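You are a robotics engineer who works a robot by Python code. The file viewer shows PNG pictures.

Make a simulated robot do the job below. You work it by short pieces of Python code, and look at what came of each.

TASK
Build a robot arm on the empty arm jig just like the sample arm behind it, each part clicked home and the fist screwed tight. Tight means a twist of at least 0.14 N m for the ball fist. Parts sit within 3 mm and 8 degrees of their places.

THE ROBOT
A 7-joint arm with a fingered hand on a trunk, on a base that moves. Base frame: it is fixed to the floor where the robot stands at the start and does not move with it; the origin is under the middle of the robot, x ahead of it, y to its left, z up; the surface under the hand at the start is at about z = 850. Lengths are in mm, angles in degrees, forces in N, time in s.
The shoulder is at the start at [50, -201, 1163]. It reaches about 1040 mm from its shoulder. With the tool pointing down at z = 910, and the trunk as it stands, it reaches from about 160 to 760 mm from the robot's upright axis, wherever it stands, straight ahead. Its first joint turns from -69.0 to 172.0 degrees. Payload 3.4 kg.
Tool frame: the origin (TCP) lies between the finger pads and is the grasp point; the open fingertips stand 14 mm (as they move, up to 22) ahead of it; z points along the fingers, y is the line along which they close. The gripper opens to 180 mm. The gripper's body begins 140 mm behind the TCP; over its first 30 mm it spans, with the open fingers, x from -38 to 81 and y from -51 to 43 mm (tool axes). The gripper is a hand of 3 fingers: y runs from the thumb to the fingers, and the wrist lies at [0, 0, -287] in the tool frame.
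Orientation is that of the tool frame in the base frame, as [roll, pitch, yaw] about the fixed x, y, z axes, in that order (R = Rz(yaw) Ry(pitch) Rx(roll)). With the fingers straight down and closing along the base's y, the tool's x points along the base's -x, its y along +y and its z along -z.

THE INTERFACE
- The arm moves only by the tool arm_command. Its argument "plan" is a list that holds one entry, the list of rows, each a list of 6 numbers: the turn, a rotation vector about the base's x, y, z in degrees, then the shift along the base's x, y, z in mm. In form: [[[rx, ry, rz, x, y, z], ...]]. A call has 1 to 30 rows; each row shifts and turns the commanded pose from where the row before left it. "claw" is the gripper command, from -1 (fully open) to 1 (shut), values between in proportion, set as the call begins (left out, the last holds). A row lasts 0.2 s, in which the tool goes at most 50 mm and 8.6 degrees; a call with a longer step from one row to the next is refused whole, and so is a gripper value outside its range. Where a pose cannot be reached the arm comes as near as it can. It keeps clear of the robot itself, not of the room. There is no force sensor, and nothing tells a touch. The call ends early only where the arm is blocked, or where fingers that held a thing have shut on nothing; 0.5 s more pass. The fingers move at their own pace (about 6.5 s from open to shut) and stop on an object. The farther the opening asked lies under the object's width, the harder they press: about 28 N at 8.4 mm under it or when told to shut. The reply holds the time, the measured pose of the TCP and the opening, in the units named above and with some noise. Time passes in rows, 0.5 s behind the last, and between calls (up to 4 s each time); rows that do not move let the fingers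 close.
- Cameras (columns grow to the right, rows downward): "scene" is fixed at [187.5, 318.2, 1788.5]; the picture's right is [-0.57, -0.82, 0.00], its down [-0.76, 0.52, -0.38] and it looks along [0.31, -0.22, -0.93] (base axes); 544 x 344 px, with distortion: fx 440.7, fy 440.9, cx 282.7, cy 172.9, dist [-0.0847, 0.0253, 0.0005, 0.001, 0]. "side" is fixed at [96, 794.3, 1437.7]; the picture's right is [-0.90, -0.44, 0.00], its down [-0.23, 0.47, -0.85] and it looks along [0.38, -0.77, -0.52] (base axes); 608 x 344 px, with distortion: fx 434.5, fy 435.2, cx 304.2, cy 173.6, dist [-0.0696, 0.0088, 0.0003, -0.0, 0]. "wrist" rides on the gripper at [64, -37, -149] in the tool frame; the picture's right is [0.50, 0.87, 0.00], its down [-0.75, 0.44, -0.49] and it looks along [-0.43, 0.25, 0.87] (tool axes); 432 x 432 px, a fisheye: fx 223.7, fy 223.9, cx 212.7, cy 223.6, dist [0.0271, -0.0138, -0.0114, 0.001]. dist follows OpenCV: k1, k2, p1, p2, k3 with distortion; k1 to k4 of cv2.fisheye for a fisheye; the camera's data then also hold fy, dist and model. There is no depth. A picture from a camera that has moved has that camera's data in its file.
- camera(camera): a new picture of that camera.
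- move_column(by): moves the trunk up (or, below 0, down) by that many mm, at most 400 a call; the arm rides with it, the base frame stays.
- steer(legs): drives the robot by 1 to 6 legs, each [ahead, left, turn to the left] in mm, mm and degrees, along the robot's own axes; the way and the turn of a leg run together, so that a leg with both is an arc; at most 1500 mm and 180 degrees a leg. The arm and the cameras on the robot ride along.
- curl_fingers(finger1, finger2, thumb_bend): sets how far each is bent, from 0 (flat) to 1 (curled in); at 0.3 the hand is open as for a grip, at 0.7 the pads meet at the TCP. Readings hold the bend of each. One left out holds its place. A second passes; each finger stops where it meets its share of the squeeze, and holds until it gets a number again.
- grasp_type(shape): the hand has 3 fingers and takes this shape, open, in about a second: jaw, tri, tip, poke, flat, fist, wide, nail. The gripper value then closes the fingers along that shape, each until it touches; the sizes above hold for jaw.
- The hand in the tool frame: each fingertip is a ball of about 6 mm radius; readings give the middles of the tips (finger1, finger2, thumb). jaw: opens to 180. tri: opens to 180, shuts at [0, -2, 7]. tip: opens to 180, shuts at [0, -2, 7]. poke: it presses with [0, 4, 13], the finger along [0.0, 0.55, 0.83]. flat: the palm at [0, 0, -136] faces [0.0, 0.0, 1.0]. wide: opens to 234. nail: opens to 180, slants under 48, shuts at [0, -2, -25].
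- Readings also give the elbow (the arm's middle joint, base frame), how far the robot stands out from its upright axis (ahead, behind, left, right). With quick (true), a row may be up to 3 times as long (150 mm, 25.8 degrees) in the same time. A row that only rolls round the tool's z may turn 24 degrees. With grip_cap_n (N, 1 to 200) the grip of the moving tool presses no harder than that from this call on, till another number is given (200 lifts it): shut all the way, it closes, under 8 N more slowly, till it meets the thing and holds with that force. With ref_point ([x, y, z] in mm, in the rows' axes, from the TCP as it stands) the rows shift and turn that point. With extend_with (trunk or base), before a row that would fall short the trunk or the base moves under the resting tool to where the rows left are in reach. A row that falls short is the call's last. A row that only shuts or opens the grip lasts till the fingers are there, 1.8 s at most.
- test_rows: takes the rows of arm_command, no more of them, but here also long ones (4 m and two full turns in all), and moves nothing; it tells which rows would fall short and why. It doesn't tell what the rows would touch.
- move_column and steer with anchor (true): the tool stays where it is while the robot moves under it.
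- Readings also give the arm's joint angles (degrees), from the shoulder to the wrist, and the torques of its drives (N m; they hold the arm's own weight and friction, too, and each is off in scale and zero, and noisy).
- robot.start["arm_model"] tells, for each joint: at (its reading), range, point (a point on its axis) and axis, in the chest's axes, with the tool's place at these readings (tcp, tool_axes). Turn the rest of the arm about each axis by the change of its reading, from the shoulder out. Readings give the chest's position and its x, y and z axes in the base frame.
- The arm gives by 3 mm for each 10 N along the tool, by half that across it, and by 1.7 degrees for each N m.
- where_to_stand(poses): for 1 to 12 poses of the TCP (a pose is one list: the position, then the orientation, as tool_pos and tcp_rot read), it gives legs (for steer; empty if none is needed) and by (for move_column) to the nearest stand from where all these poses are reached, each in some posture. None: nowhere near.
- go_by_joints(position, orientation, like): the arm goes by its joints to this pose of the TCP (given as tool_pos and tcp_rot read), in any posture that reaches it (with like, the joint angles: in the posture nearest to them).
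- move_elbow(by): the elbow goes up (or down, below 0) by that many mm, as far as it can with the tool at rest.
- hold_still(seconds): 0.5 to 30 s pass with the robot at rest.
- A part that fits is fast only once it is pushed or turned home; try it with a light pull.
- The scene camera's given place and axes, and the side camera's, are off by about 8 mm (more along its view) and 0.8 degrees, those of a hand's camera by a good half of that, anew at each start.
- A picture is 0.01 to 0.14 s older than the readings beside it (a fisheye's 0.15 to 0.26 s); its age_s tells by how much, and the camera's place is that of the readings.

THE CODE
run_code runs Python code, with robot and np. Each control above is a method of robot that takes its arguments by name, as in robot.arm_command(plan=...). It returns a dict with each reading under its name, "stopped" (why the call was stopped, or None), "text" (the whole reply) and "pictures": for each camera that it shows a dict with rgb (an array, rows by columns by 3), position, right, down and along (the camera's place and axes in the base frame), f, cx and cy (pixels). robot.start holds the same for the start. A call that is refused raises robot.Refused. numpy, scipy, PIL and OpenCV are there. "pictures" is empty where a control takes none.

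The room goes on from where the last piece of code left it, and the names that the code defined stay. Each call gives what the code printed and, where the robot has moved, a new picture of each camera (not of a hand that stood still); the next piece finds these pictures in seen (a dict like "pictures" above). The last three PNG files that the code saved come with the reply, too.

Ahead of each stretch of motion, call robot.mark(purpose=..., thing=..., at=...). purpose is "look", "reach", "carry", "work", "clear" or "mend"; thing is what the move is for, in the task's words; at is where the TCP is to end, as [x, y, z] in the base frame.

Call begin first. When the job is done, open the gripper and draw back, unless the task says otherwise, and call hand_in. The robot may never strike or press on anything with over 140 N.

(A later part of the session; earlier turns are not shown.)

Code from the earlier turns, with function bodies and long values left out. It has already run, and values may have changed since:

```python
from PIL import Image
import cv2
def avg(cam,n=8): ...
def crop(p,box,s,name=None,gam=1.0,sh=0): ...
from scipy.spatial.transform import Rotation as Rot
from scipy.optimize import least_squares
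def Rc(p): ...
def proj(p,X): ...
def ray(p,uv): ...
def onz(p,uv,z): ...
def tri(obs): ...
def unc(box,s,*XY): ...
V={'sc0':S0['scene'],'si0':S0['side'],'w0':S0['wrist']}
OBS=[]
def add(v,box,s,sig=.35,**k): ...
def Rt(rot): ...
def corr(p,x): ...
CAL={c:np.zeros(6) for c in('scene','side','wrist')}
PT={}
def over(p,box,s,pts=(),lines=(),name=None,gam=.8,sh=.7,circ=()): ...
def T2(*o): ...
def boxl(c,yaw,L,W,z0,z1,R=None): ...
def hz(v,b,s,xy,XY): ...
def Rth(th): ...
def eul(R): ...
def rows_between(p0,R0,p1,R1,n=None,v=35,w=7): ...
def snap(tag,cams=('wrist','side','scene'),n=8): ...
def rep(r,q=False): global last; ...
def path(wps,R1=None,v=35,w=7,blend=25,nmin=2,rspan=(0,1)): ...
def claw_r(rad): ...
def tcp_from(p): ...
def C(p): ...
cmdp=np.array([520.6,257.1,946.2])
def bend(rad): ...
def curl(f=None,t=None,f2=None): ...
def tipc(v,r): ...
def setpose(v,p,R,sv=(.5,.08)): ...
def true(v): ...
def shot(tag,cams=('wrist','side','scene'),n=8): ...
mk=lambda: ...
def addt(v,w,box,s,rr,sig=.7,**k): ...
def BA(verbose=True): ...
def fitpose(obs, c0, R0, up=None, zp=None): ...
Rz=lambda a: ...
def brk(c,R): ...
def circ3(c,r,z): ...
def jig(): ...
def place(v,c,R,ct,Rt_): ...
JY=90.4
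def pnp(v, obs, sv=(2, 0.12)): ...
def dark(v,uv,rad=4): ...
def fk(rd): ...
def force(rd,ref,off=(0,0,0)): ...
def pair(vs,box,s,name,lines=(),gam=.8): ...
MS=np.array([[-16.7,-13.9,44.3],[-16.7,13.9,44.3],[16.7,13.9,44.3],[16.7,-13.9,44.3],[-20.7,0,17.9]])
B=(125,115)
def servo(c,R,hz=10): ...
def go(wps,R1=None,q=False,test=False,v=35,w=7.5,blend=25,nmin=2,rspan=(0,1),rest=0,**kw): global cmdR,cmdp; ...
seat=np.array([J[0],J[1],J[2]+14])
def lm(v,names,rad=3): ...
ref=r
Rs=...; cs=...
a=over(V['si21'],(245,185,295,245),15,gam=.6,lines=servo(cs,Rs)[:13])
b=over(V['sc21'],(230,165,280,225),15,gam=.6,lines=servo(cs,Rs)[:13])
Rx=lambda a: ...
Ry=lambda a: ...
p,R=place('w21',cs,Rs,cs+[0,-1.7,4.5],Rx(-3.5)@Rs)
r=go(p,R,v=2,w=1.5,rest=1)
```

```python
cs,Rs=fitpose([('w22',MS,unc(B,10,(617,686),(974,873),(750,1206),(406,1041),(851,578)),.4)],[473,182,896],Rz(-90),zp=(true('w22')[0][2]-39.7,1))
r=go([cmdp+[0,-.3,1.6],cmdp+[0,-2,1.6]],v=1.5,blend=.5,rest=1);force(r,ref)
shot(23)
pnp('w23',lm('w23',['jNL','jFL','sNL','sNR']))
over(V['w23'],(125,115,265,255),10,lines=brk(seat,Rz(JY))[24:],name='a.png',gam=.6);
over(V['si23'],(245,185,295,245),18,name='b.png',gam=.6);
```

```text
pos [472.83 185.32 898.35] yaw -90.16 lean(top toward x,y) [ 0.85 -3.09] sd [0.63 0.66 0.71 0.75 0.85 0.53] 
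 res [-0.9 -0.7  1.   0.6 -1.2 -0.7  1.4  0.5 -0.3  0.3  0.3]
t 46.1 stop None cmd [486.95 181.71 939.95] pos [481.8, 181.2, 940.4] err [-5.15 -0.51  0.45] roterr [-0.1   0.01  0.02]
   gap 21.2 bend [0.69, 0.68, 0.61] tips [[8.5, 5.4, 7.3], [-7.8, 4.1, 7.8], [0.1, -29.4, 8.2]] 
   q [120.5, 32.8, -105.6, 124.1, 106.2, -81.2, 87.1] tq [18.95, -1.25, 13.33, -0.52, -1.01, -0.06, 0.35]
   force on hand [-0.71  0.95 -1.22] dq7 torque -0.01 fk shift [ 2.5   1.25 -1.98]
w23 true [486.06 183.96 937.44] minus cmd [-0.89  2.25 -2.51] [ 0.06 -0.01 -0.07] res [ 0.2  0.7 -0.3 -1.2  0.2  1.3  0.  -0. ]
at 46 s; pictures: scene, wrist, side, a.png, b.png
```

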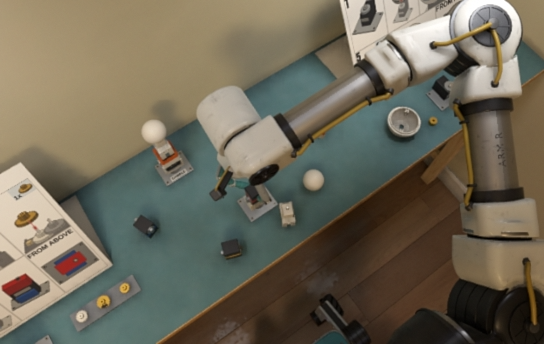

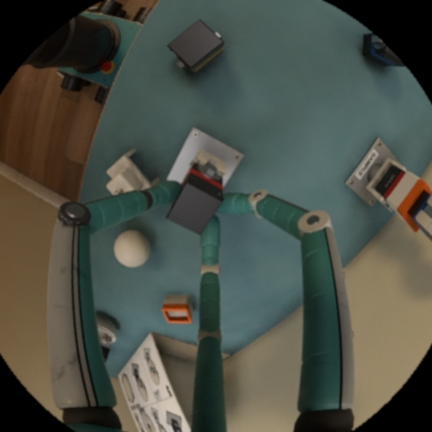

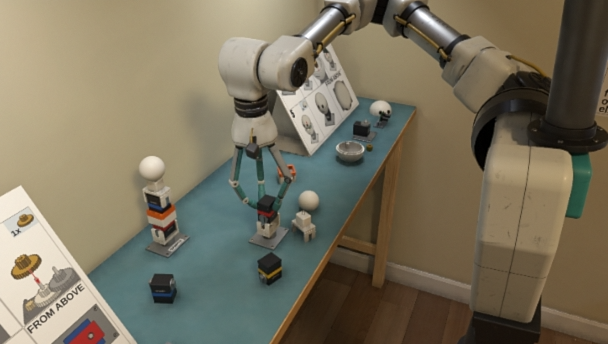

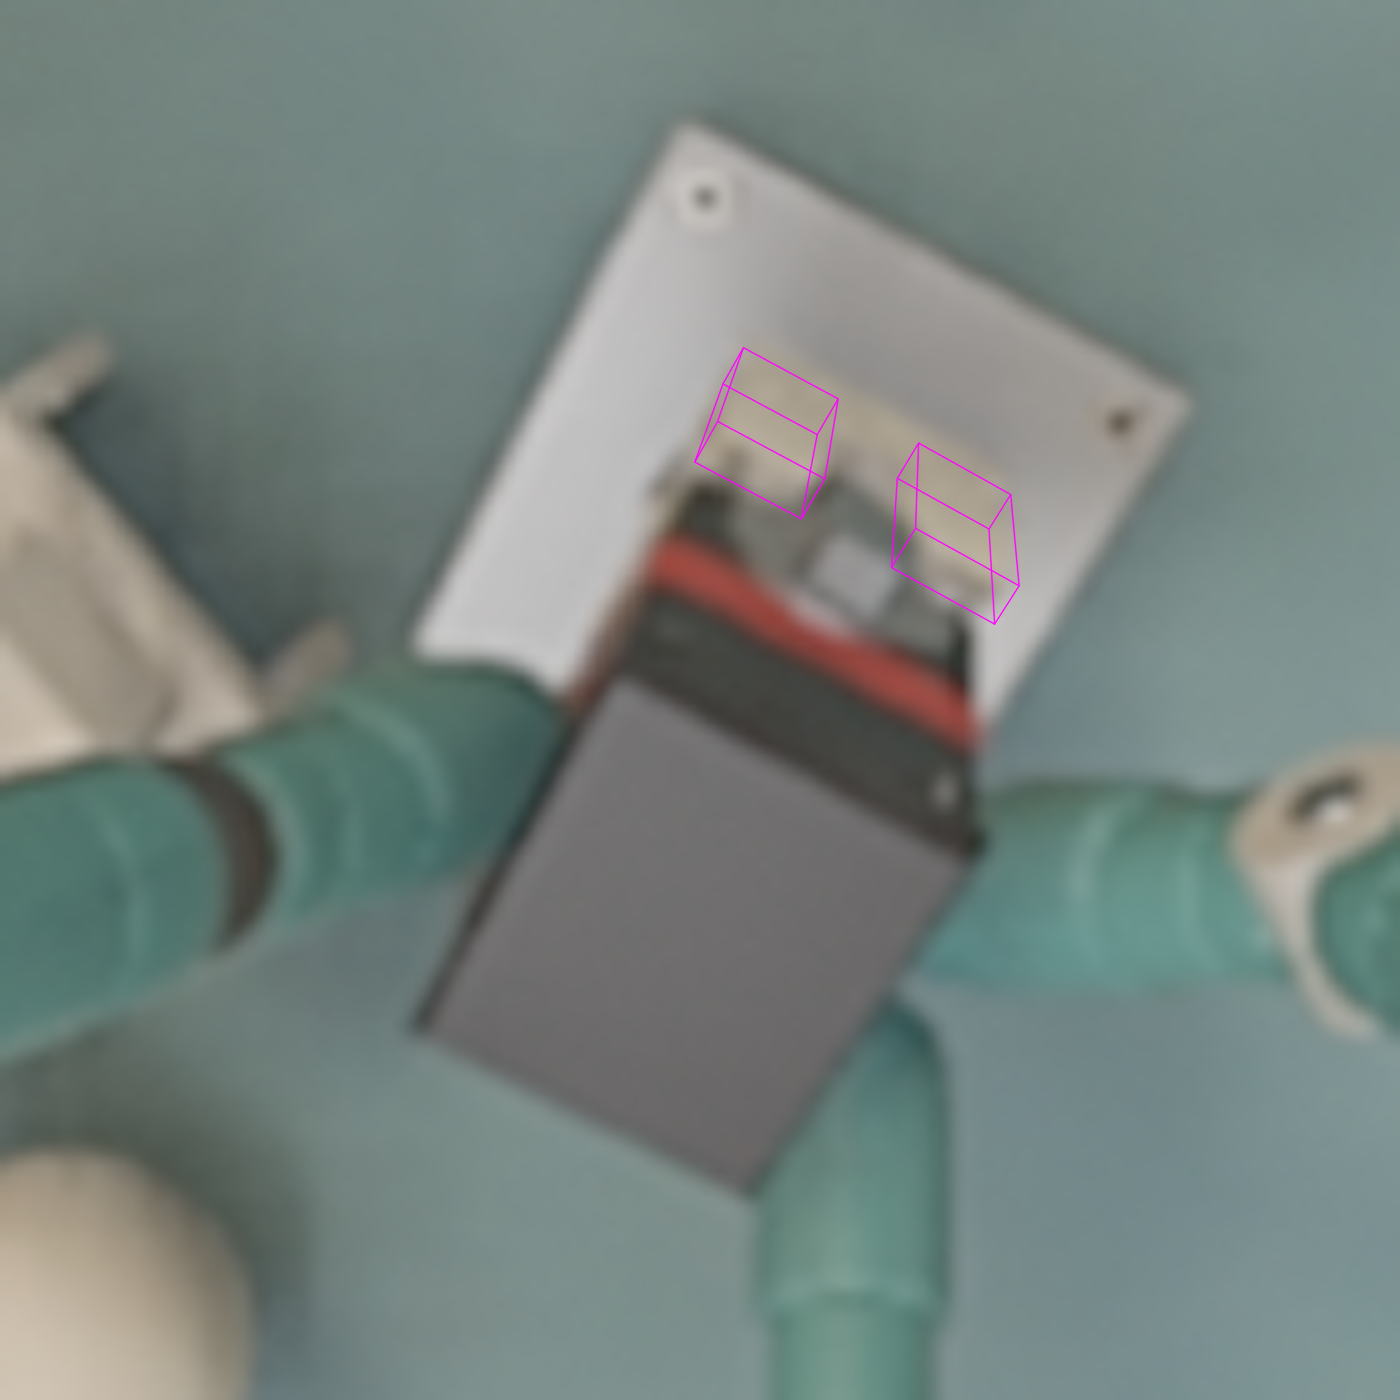

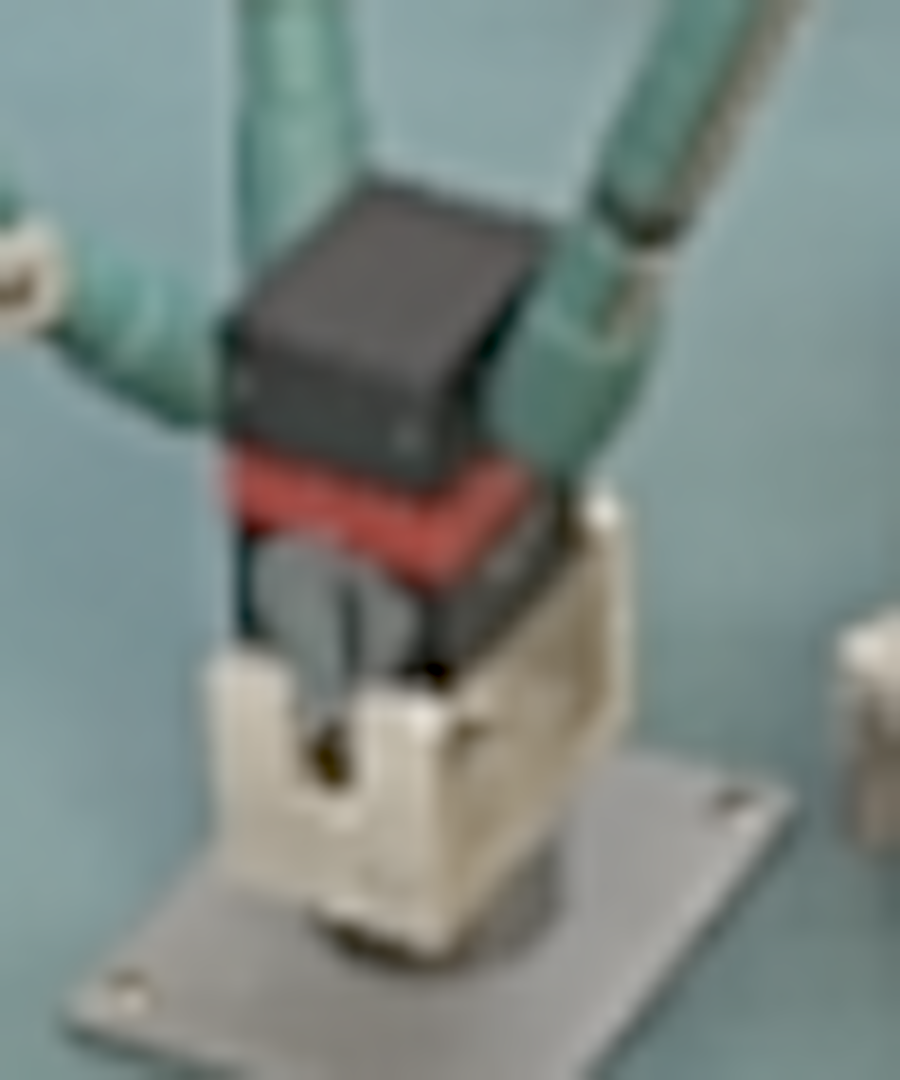

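```python
from scipy.ndimage import map_coordinates
def samp(v,uv):
    im=V[v].setdefault('g',cv2.GaussianBlur(V[v]['rgbf'].astype(np.float32),(0,0),.5))
    return np.stack([map_coordinates(im[:,:,c],[uv[:,1],uv[:,0]],order=1,mode='nearest') for c in range(3)],1)
def grid(c,yaw,L,W,z,st=.7):
    g=np.stack(np.meshgrid(np.arange(-L/2,L/2+.01,st),np.arange(-W/2,W/2+.01,st)),-1).reshape(-1,2)
    return np.c_[g,np.zeros(len(g))]@Rz(yaw).T+[c[0],c[1],z]
def edgepts(v,q,X,T,rng=2.0):
    u=proj(q,X);t=proj(q,X+.2*T)-u;t/=np.linalg.norm(t,axis=1)[:,None];n=np.c_[-t[:,1],t[:,0]]
    s=np.arange(-rng-.6,rng+.61,.1);I=0
    for k in(-.7,0,.7): I=I+samp(v,(u[:,None]+k*t[:,None]+s[None,:,None]*n[:,None]).reshape(-1,2)).reshape(len(u),len(s),3)/3
    g=np.linalg.norm(I[:,12:]-I[:,:-12],axis=2);ss=s[6:-6];m=g.max(1,keepdims=True);j=g.argmax(1)
    wt=np.clip(g-.6*m,0,None)*(np.abs(ss[None]-ss[j][:,None])<1.3);d=(wt*ss).sum(1)/(wt.sum(1)+1e-9)
    return u+d[:,None]*n,n,(m[:,0]>5)&(j>0)&(j<len(ss)-1)
def ballfit(v,c,rad=24,mask=None):
    q=C(V[v])
    for it in range(3):
        d=c-q['position'];D=np.linalg.norm(d);d=d/D;e=np.cross(d,[1,0,.1]);e/=np.linalg.norm(e);g=np.cross(d,e);t=np.linspace(0,6.283,80,endpoint=False)[:,None];rr=rad*D/np.sqrt(D*D-rad*rad)
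        U,n,ok=edgepts(v,q,c+rr*(np.cos(t)*e+np.sin(t)*g),-np.sin(t)*e+np.cos(t)*g,3 if it==0 else 2);rs=ray(q,U[ok])
        f=lambda x:(np.linalg.norm(np.cross(rs,c+x[0]*e+x[1]*g-q['position']),axis=1)-x[2])
        s=least_squares(f,[0,0,rad],loss='cauchy',f_scale=.3);c=c+s.x[0]*e+s.x[1]*g;rad=s.x[2]
    return proj(q,c)[0],rad
def quadfit(v,X,rng=2.5):
    q=C(V[v]);X=np.array(X,float)
    for it in range(2):
        N=[]
        for i in range(4):
            a,b=X[i],X[(i+1)%4];t=np.linspace(.15,.85,14)[:,None];U,n,ok=edgepts(v,q,a+t*(b-a),np.tile((b-a)/np.linalg.norm(b-a),(14,1)),rng if it==0 else 1.5)
            N.append(np.linalg.svd(ray(q,U))[2][-1])
        D=np.array([np.cross(N[i-1],N[i]) for i in range(4)]);X=q['position']+D*((X[:,2]-q['position'][2])/D[:,2])[:,None]
    return proj(q,X),X
Y=onz(C(V['w18']),unc((90,20),4,(360,124),(485,32),(571,122),(445,210)),895)
for v in('w20','w21','w22','w23'):
    V[v]['sv']=(2,.15)
    for n,u in lm(v,['jNL','jFL']).items():OBS.append((v,n,u,.15))
    for n,u in lm(v,['sNL','sNR']).items():OBS.append((v,n,u,.5))
for v in('w2','w4','w5','w7','w8','w14','w18','w20','w21','w22','w23','sc0','w1'):
    U,X=quadfit(v,Y)
    for i in range(4):OBS.append((v,'y%d'%i,U[i],.35))
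OBS[:]=[o for o in OBS if o[1]!='ball']
for v in('w0','w1','w2','w7','w8','w14','w18','w20','w21','w22','w23','sc0','si0'):
    u,rad=ballfit(v,PT['ball']);OBS.append((v,'ball',u,.15));print(v,round(rad,2),end='; ')
BA('jy');J=np.mean([PT[n] for n in('jFL','jFR','jNL','jNR')],0);print(J,PT['ball']);seat=np.array([J[0],J[1],J[2]+14])
SV={'w20':((640,660),(998,842),(770,1203),(424,1040),(860,580)),'w21':((618,694),(979,880),(750,1214),(406,1047),(855,588)),'w22':((617,686),(974,873),(750,1206),(406,1041),(851,578)),'w23':((621,673),(982,858),(754,1201),(408,1034),(850,575))}
for v in SV: cs,Rs=fitpose([(v,MS,unc(B,10,*SV[v]),.4)],[473,182,896],Rz(-90),zp=(true(v)[0][2]-(40.5 if v=='w20' else 39.7),.7))
a=over(V['si23'],(245,185,295,245),15,gam=.6,lines=servo(cs,Rs)[:13]);b=over(V['sc23'],(230,165,280,225),15,gam=.6,lines=servo(cs,Rs)[:13]);Image.fromarray(np.hstack([a,b])).save('c.png')
over(V['w23'],(180,140,240,205),20,lines=servo(cs,Rs)[:13]+brk(seat,Rz(JY))[24:],name='a.png',gam=.8,sh=1.2);crop(V['w23'],(180,140,240,205),20,'b.png',.9,1.5);
```

```text
w0 23.14; w1 23.07; w2 23.27; w7 23.45; w8 23.49; w14 23.39; w18 23.15; w20 23.22; w21 23.19; w22 23.29; w23 23.16; sc0 22.96; si0 22.43; {'scene': array([-2.76, -0.02,  7.03, -0.01,  0.51, -0.27]), 'side': array([-0.36, -4.4 ,  1.15, -0.25,  0.3 ,  0.3 ]), 'wrist': array([ 1.35, -2.3 ,  3.58, -0.09,  0.32, -0.3 ])} [0.5  0.49 0.89 0.09 0.12 0.16] 402.74237583184896 
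tips [-0.13 -0.69 -0.73 -0.65 -0.36 -0.8   0.11 -0.27  0.19 -0.34  0.21  0.21  0.06  0.29]
w0 true [ 524.81   34.41 1176.59] minus prior [1.87 3.16 1.22] [ 0.03 -0.02 -0.07]
w1 true [ 524.08  277.86 1175.23] minus prior [ 0.98 -2.54 -1.97] [-0.01 -0.03 -0.02]
w14 true [481.25 199.23 905.08] minus prior [-0.75 -0.27  0.28] [-0.04  0.05  0.05]
w15 true [488.01 409.66 919.59] minus prior [ 1.11 -0.04  0.59] [0.05 0.08 0.18]
w18 true [482.44 181.36 949.3 ] minus prior [-0.3  -1.12  2.59] [-0.05 -0.03 -0.13]
w2 true [522.67 255.97 945.16] minus prior [ 2.07 -1.13 -1.04] [ 0.41 -0.12 -0.01]
w20 true [484.4  181.5  941.49] minus prior [-1.2  -0.74 -1.27] [-0.07  0.09  0.23]
w21 true [485.69 181.86 935.73] minus prior [-1.25 -1.18  1.96] [-0.08  0.05 -0.04]
w22 true [485.97 184.47 937.44] minus prior [-0.97  0.76 -0.91] [ 0.12 -0.07  0.19]
w23 true [486.32 184.03 938.63] minus prior [-0.63  2.31 -1.31] [-0.1   0.05 -0.2 ]
w3 true [520.91 255.2  891.6 ] minus prior [1.67 2.45 0.45] [ 0.01 -0.02 -0.02]
w4 true [517.62 256.57 899.14] minus prior [ 0.42  0.27 -2.86] [-0.06 -0.02 -0.1 ]
w5 true [544.58 242.54 878.7 ] minus prior [0.28 0.24 0.7 ] [-0.03  0.05  0.03]
w6 true [544.16 242.18 877.82] minus prior [-0.14 -0.12 -0.18] [ 0.    0.01 -0.01]
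w7 true [478.84 203.82 915.35] minus prior [ 0.34 -0.18  2.35] [0.03 0.05 0.01]
w8 true [482.41 201.22 906.51] minus prior [ 0.27 -0.23 -0.87] [-0.06 -0.07  0.07]
jFL [497.54 212.8  855.9 ] sc0[-0.2, -0.1] si0[0.2, 0.1] w0[-0.0, -0.0] w1[0.0, 0.0] w18[0.0, 0.0] w2[0.4, -0.2] w20[-0.1, -0.0] w21[-0.1, -0.1] w22[0.0, 0.1] w23[-0.0, 0.1] w3[0.2, -0.0] w4[0.0, 0.1] w5[-0.2, -0.0] w6[-0.0, -0.1]
jFR [498.36 152.81 855.89] sc0[0.3, 0.1] si0[0.2, -0.2] w0[0.3, 0.2] w14[-0.0, -0.1] w2[0.2, 0.2] w3[-0.1, 0.0] w4[0.0, -0.1] w5[0.2, -0.0] w6[-0.1, -0.0]
jNL [449.69 211.98 855.46] sc0[0.2, 0.2] si0[0.3, -0.0] w0[-0.4, 0.1] w1[-0.2, -0.1] w14[0.1, 0.1] w18[-0.1, 0.0] w20[0.0, 0.0] w21[0.0, 0.1] w22[-0.1, -0.0] w23[-0.1, -0.1] w6[0.0, 0.1] w7[0.3, 0.0] w8[0.1, 0.1]
jNR [450.49 152.03 855.83] sc0[0.2, -0.0] si0[0.0, -0.2] w0[-0.1, 0.1] w14[0.0, -0.0] w2[0.2, -0.1] w4[-0.1, 0.0] w5[0.0, 0.1] w6[0.0, -0.0] w7[-0.0, -0.1] w8[0.1, 0.1]
y0 [393.85 274.71 896.03] sc0[-0.3, -1.6] w1[0.1, 1.3] w14[-0.8, -0.6] w18[1.4, -1.0] w2[-0.1, -0.1] w20[1.1, -1.3] w21[1.2, -1.5] w22[0.3, -0.7] w23[0.1, -0.5] w4[-1.6, 0.7] w5[-1.4, 1.1] w7[-0.9, -0.7] w8[-1.2, -0.8]
y1 [404.8  307.55 894.75] sc0[-0.6, -1.3] w1[-1.2, -0.5] w14[0.4, 0.5] w18[-0.8, 0.4] w2[-0.2, 0.1] w20[-1.0, 0.7] w21[-0.7, 0.3] w22[-0.4, 0.0] w23[-0.1, 0.1] w4[1.2, -1.5] w5[0.4, -0.6] w7[0.2, 0.7] w8[-0.0, 0.3]
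y2 [430.78 296.64 895.89] sc0[1.0, -0.2] w1[-0.1, 1.0] w14[1.6, -2.2] w18[1.7, -0.6] w2[-1.2, 5.3] w20[1.1, -0.5] w21[1.0, -0.2] w22[-0.1, 0.6] w23[-0.4, 0.8] w4[0.5, 0.7] w5[0.6, 0.3] w7[1.9, -1.9] w8[1.5, -2.7]
y3 [419.94 267.36 896.56] sc0[-0.6, 0.7] w1[-1.4, -0.7] w14[-0.6, 2.0] w18[-1.3, 0.4] w2[-1.9, -5.3] w20[-1.7, 0.7] w21[-1.3, 0.5] w22[-0.0, -0.4] w23[1.5, -1.7] w4[0.2, -0.4] w5[-0.3, -0.5] w7[-0.4, 1.7] w8[-0.8, 1.8]
[474.02 182.41 855.77] [442.92  53.41 871.27]
pos [472.65 182.24 901.5 ] yaw -89.25 lean(top toward x,y) [ 0.24 -1.16] sd [0.66 0.64 0.62 0.81 0.88 0.49] 
 res [-0.7 -0.8  0.4  1.1 -0.4 -0.7  1.9 -0.2 -0.7  0.5  0.7]
pos [473.28 184.24 896.48] yaw -90.33 lean(top toward x,y) [ 0.47 -5.94] sd [0.63 0.61 0.61 0.77 0.84 0.5 ] 
 res [-0.3 -1.   0.1  0.8 -0.9 -0.8  2.1  0.5 -0.4  0.3  0.7]
pos [472.92 185.17 898.01] yaw -90.01 lean(top toward x,y) [ 0.8  -2.96] sd [0.63 0.63 0.59 0.76 0.85 0.53] 
 res [-0.8 -0.6  0.9  0.5 -1.2 -0.9  1.6  0.4 -0.3  0.5  0.4]
pos [473.1  184.19 899.16] yaw -90.32 lean(top toward x,y) [ 0.92 -1.01] sd [0.62 0.63 0.58 0.77 0.83 0.52] 
 res [-0.4 -1.   0.2  0.7 -1.1 -0.8  1.7  0.9 -0.2  0.1  0.3]
at 46 s; pictures: c.png, a.png, b.png
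```

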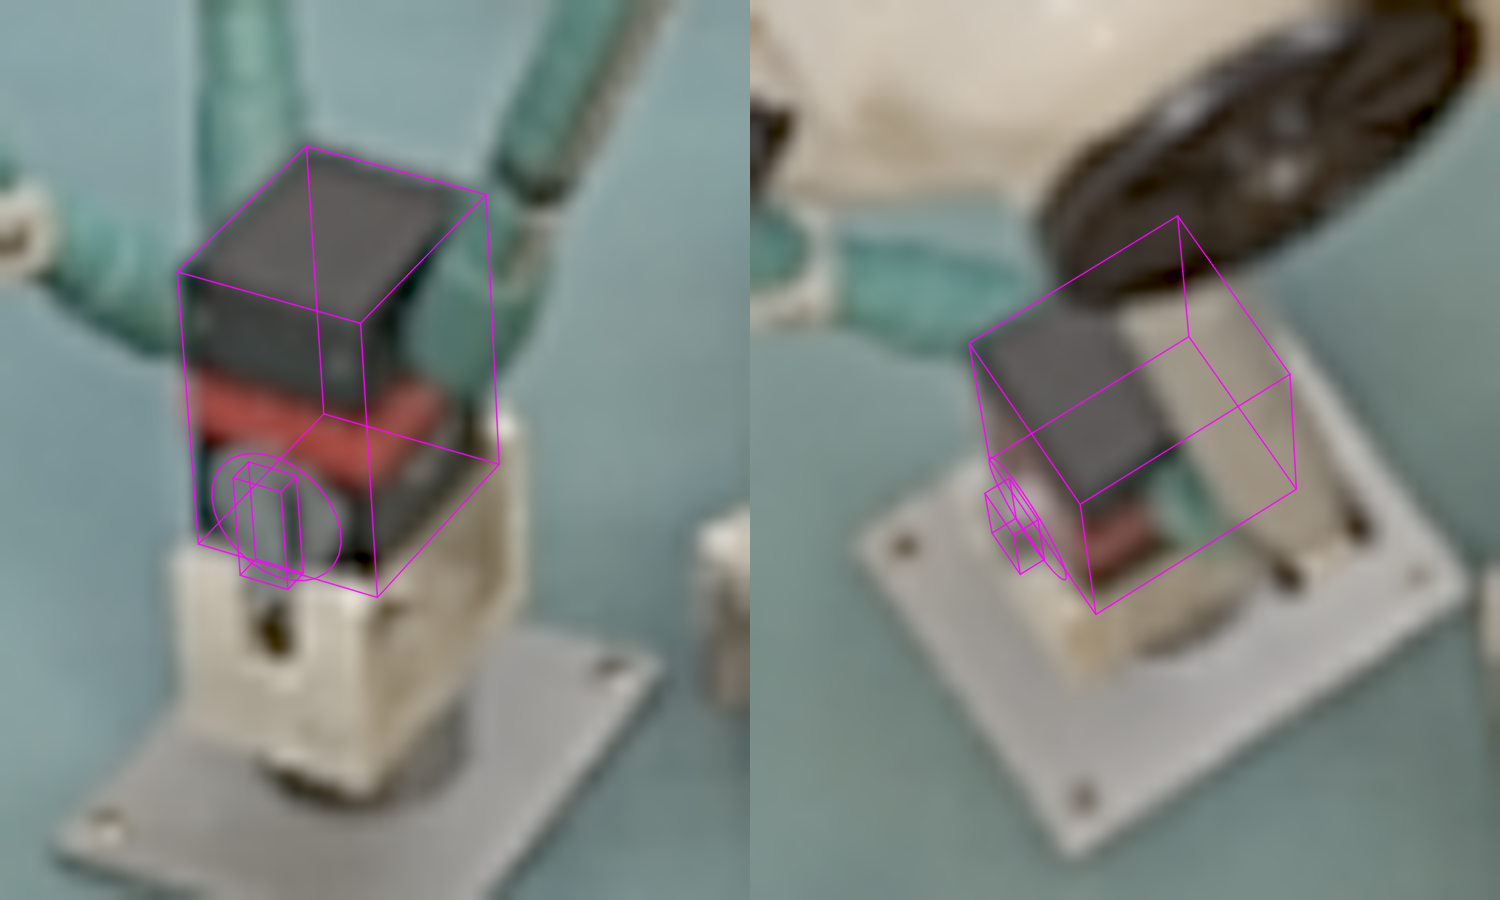

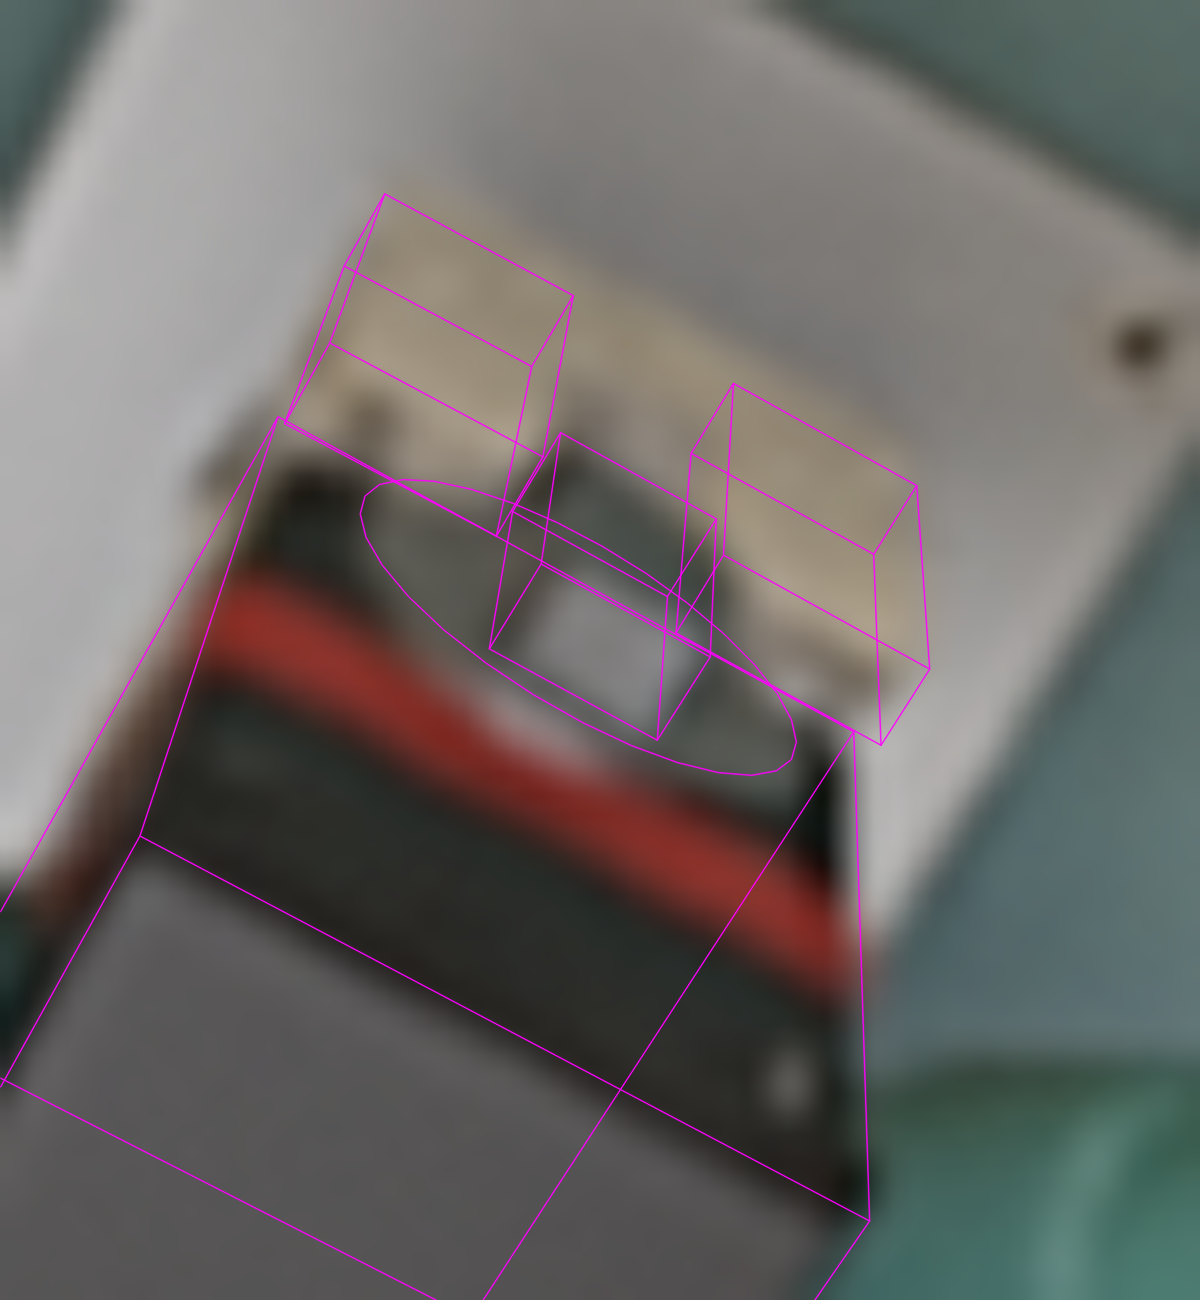

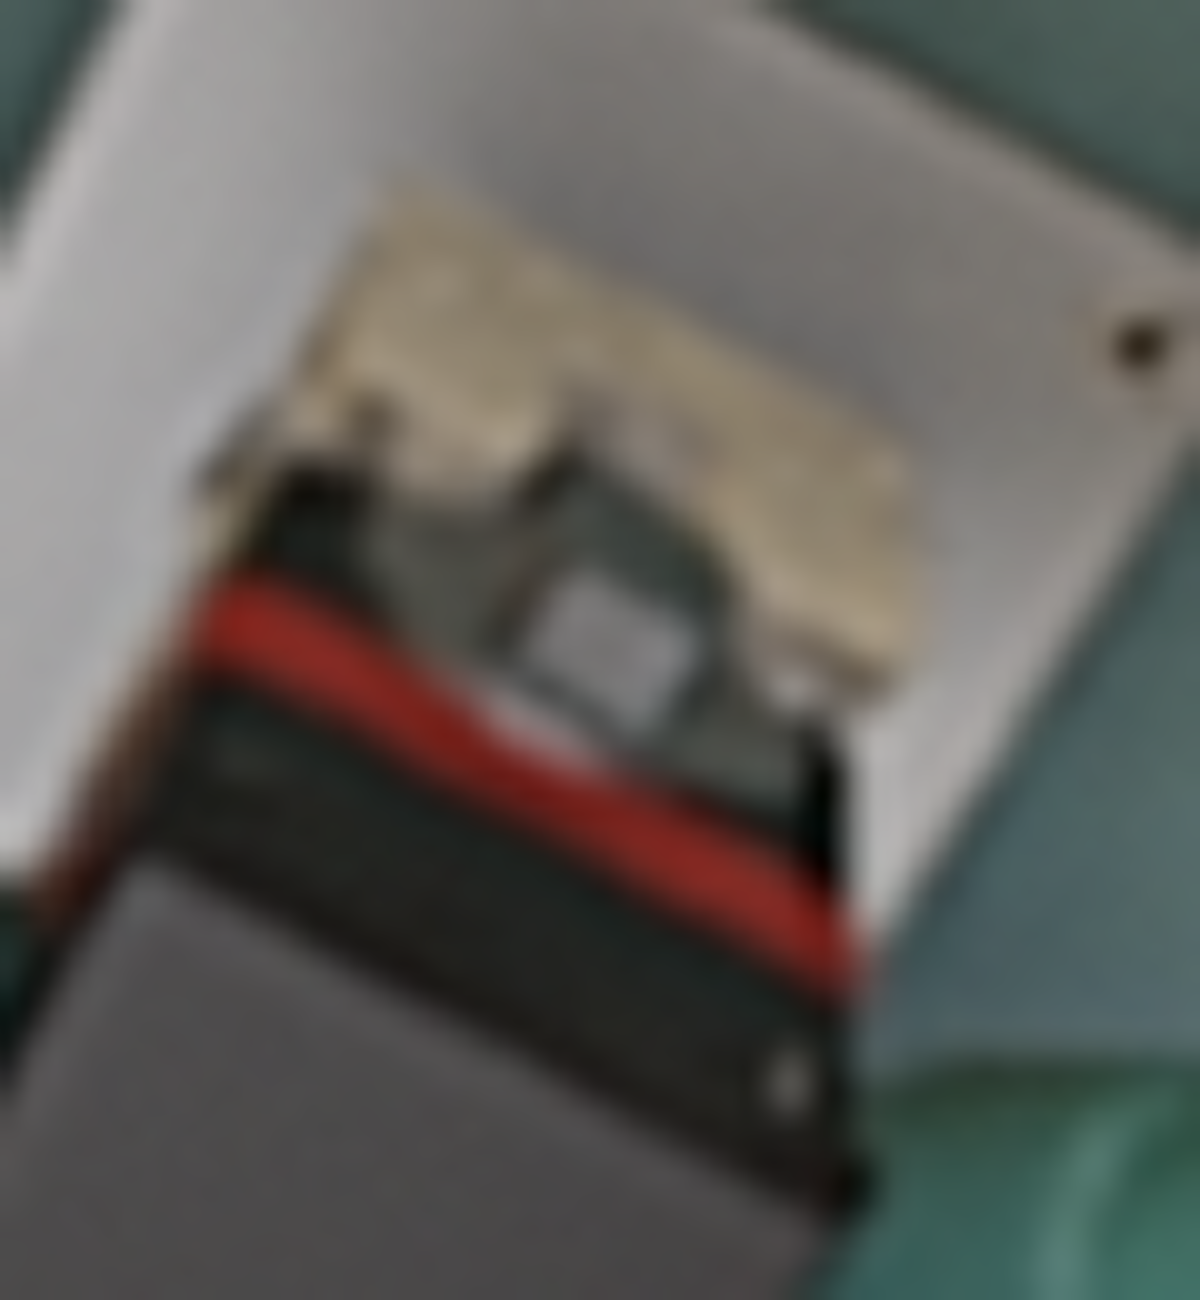

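```python
OBS[:]=[o for o in OBS if o[1][0]!='y']
for i in range(4):PT.pop('y%d'%i)
import io,contextlib
with contextlib.redirect_stdout(io.StringIO()): BA(False)
J=np.mean([PT[n] for n in('jFL','jFR','jNL','jNR')],0);print(J,CAL,true('w20')[0],true('w23')[0]);seat=np.array([J[0],J[1],J[2]+14])
def pnp(v,obs,sv=(2,.15)):
    X=np.array([PT[n] for n in obs]);U=np.array(list(obs.values())).reshape(-1,2);sg=np.array([.12 if n[0]=='j' or n=='ball' else .5 for n in obs])[:,None]
    s=least_squares(lambda x:np.r_[((proj(corr(V[v],CAL['wrist']+x),X)-U)/sg).ravel(),x/np.repeat(sv,3)],np.zeros(6))
    V[v]['vc']=s.x;a,b=true(v);print(v,'true',a,'minus cmd',a-tcp_from(V[v])[0],Rc(V[v])@s.x[3:],'res',s.fun[:-6].round(1))
def loc(v,names=('jNL','jFL','sNL','sNR'),ball=True,sv=(2,.15),rad=3):
    o=lm(v,names,rad)
    if ball:o['ball']=ballfit(v,PT['ball'],23.3)[0]
    pnp(v,o,sv)
robot.mark(purpose='work',thing='slide the red servo into the bracket',at=[487,181.3,915])
r=go(cmdp+[0,-.5,-4],v=1.2,rest=1);force(r,ref)
shot(24);loc('w24')
over(V['w24'],(125,115,265,255),10,lines=brk(seat,Rz(JY))[24:],name='a.png',gam=.6);
pair(['si23','si24'],(245,185,295,245),15,'b.png',gam=.6);
```

```text
[474.18 182.48 855.58] {'scene': array([-1.52,  0.98,  5.86,  0.04,  0.44, -0.23]), 'side': array([-0.62, -4.11,  0.6 , -0.25,  0.31,  0.35]), 'wrist': array([ 0.99, -1.82,  4.02,  0.03,  0.41, -0.23])} [484.48 181.58 941.43] [486.33 183.96 938.67]
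t 47.6 stop None cmd [486.95 181.21 935.95] pos [483.1, 180.6, 936.4] err [-3.85 -0.61  0.45] roterr [-0.1   0.01 -0.08]
   gap 21.3 bend [0.69, 0.68, 0.61] tips [[8.5, 5.4, 7.3], [-7.8, 4.1, 7.8], [0.1, -29.4, 8.2]] 
   q [120.2, 33.1, -105.9, 124.4, 105.6, -80.9, 87.2] tq [17.96, -1.02, 12.89, -0.23, -0.72, -0.47, 0.28]
   force on hand [ 0.17  2.29 -0.59] dq7 torque -0.08 fk shift [ 2.67 -0.46 -5.74]
w24 true [486.79 182.73 935.39] minus cmd [-0.15  1.52 -0.56] [-0.02  0.03 -0.21] res [ 0.2  0.5  0.4 -0.6 -0.3  0.5 -0.5  0.  -0.5 -0.1]
at 48 s; pictures: scene, wrist, side, a.png, b.png
```

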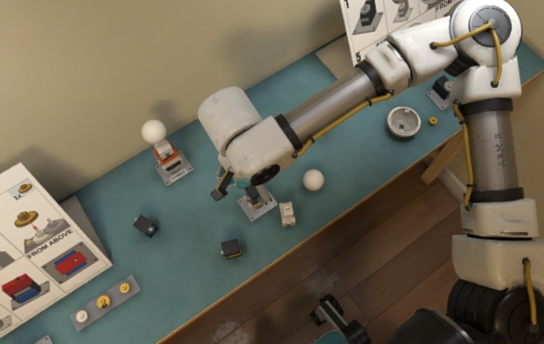

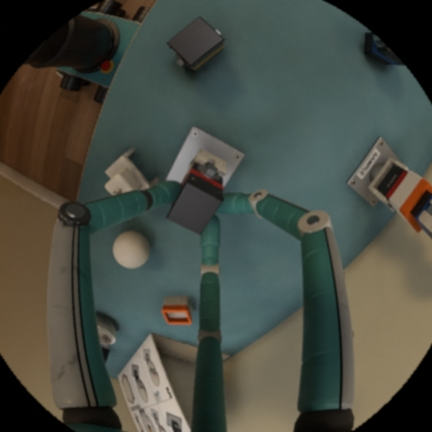

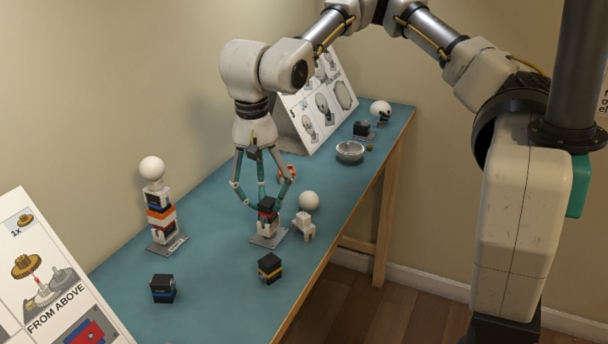

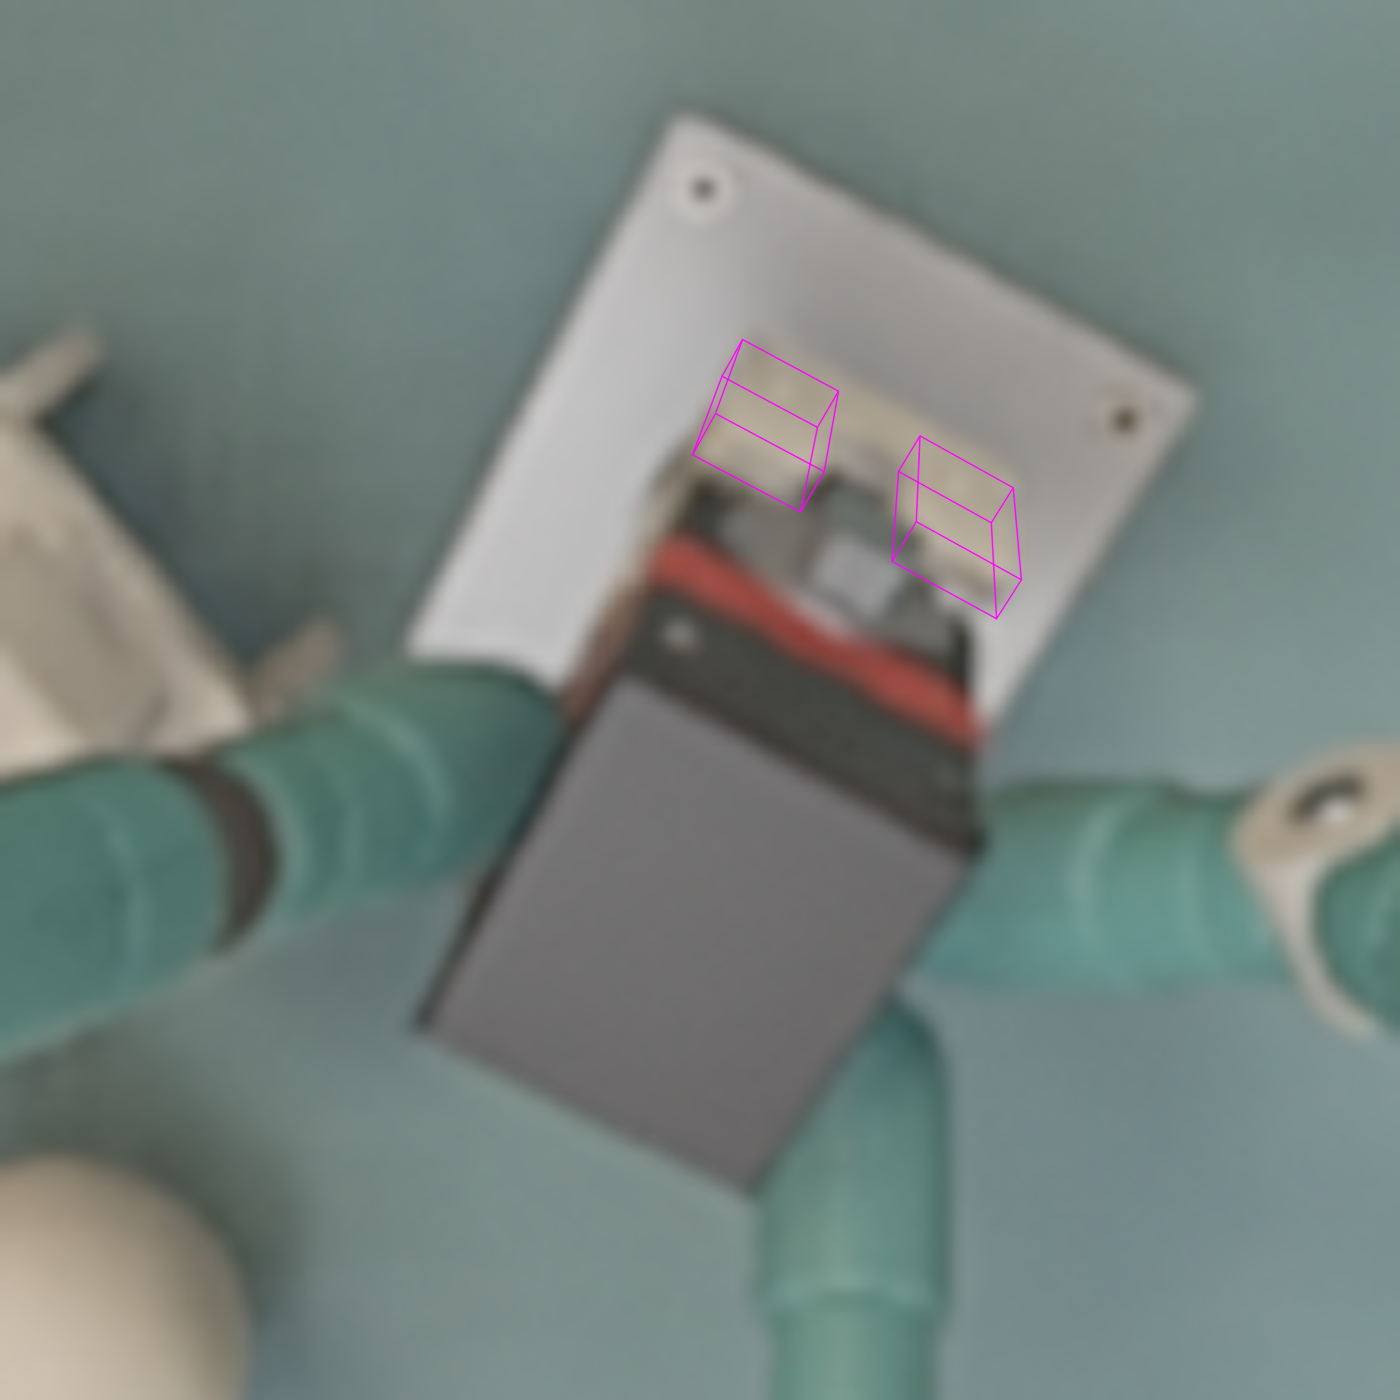

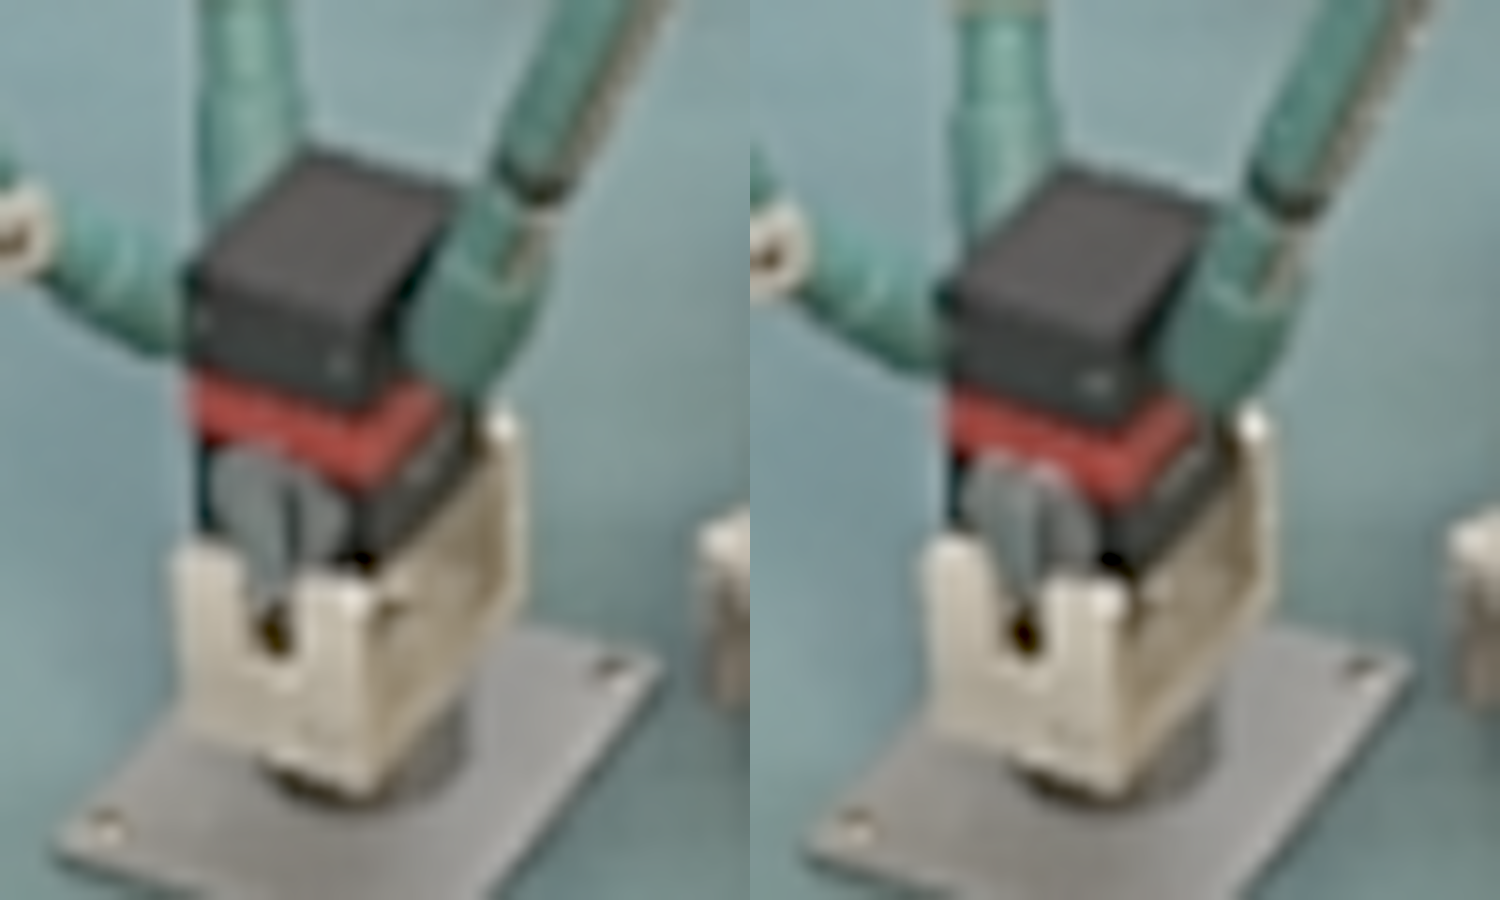

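```python
SC=np.array([(PT['sFL'][0]+PT['sNR'][0])/2,(PT['sFL'][1]+PT['sNR'][1])/2]);print(SC,PT['sball'])
def onx(v,b,s,xy,x):
    q=C(V[v]);d=ray(q,unc(b,s,xy))[0];X=q['position']+d*(x-q['position'][0])/d[0];return X[1]-SC[1],X[2]
for n,xy,d in [('brk bottom',(272,62),14.3),('brk floor',(283,125),14.3),('red bottom L',(303,147),13.9),('red bottom R',(105,392),13.9),('band lo',(398,243),14),('band hi',(432,277),14),('band lo R',(168,512),14),('link bot L',(465,255),22),('link bot R',(188,572),22),('or bot L',(595,372),22),('or bot R',(275,730),22),('or top L',(650,445),22),('or top R',(325,820),22),('blue band',(697,585),17),('fork bot',(720,620),23),('rib bot',(637,748),23),('rib top',(748,885),23),('rib top R',(668,965),23),('fork top R',(610,1160),23)]:
    print(n,np.round(onx('w6',(320,185),8,xy,SC[0]-d),1))
```

```text
[652.4  295.06] [ 651.35  295.94 1033.32]
brk bottom [ 22.5 870.3]
brk floor [ 17.9 877.8]
red bottom L [ 17.5 881.9]
red bottom R [-15.  882.3]
band lo [ 16.4 900.7]
band hi [ 16.1 906.8]
band lo R [-17.4 900.7]
link bot L [ 19.1 915.3]
link bot R [-17.4 915. ]
or bot L [ 19.1 934. ]
or bot R [-18.9 934.1]
or top L [ 18.  942.5]
or top R [-19.5 944. ]
blue band [ 13.4 951.1]
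fork bot [ 12.9 957.9]
rib bot [  2.7 959.9]
rib top [  3.2 974. ]
rib top R [ -4.2 974. ]
fork top R [-14.2 982.2]
at 48 s; pictures: none, as the robot has not moved
```

```python
r=go(cmdp+[0,.6,-20],v=2.5,rest=1);force(r,ref)
shot(25);loc('w25',sv=(4,.3))
over(V['w25'],(125,115,265,255),10,lines=brk(seat,Rz(JY))[24:],name='a.png',gam=.6);
tg=np.array([J[0],J[1],882])
pair(['si24','si25'],(245,185,295,245),15,'b.png',servo(tg,Rz(JY))[1:2],gam=.6);
```

```text
t 50.1 stop None cmd [486.95 181.81 915.95] pos [483.4, 180.4, 920.7] err [-3.55 -1.41  4.75] roterr [-0.1   0.11  0.01]
   gap 20.9 bend [0.69, 0.69, 0.6] tips [[8.5, 5.4, 7.3], [-7.4, 4.6, 6.6], [0.1, -29.4, 8.2]] 
   q [118.5, 32.9, -106.8, 124.5, 103.6, -80.0, 87.6] tq [13.05, -2.54, 9.68, 0.58, -0.14, 0.05, 0.3]
   force on hand [-0.31  1.07 10.4 ] dq7 torque -0.06 fk shift [  3.82   0.03 -21.69]
w25 true [486.72 182.91 919.73] minus cmd [-0.23  1.1   3.79] [-0.09  0.1  -0.24] res [-0.1  0.4  0.4 -0.3 -0.1  0.3 -0.1 -0.5 -0.3 -0.1]
at 50 s; pictures: scene, wrist, side, a.png, b.png
```

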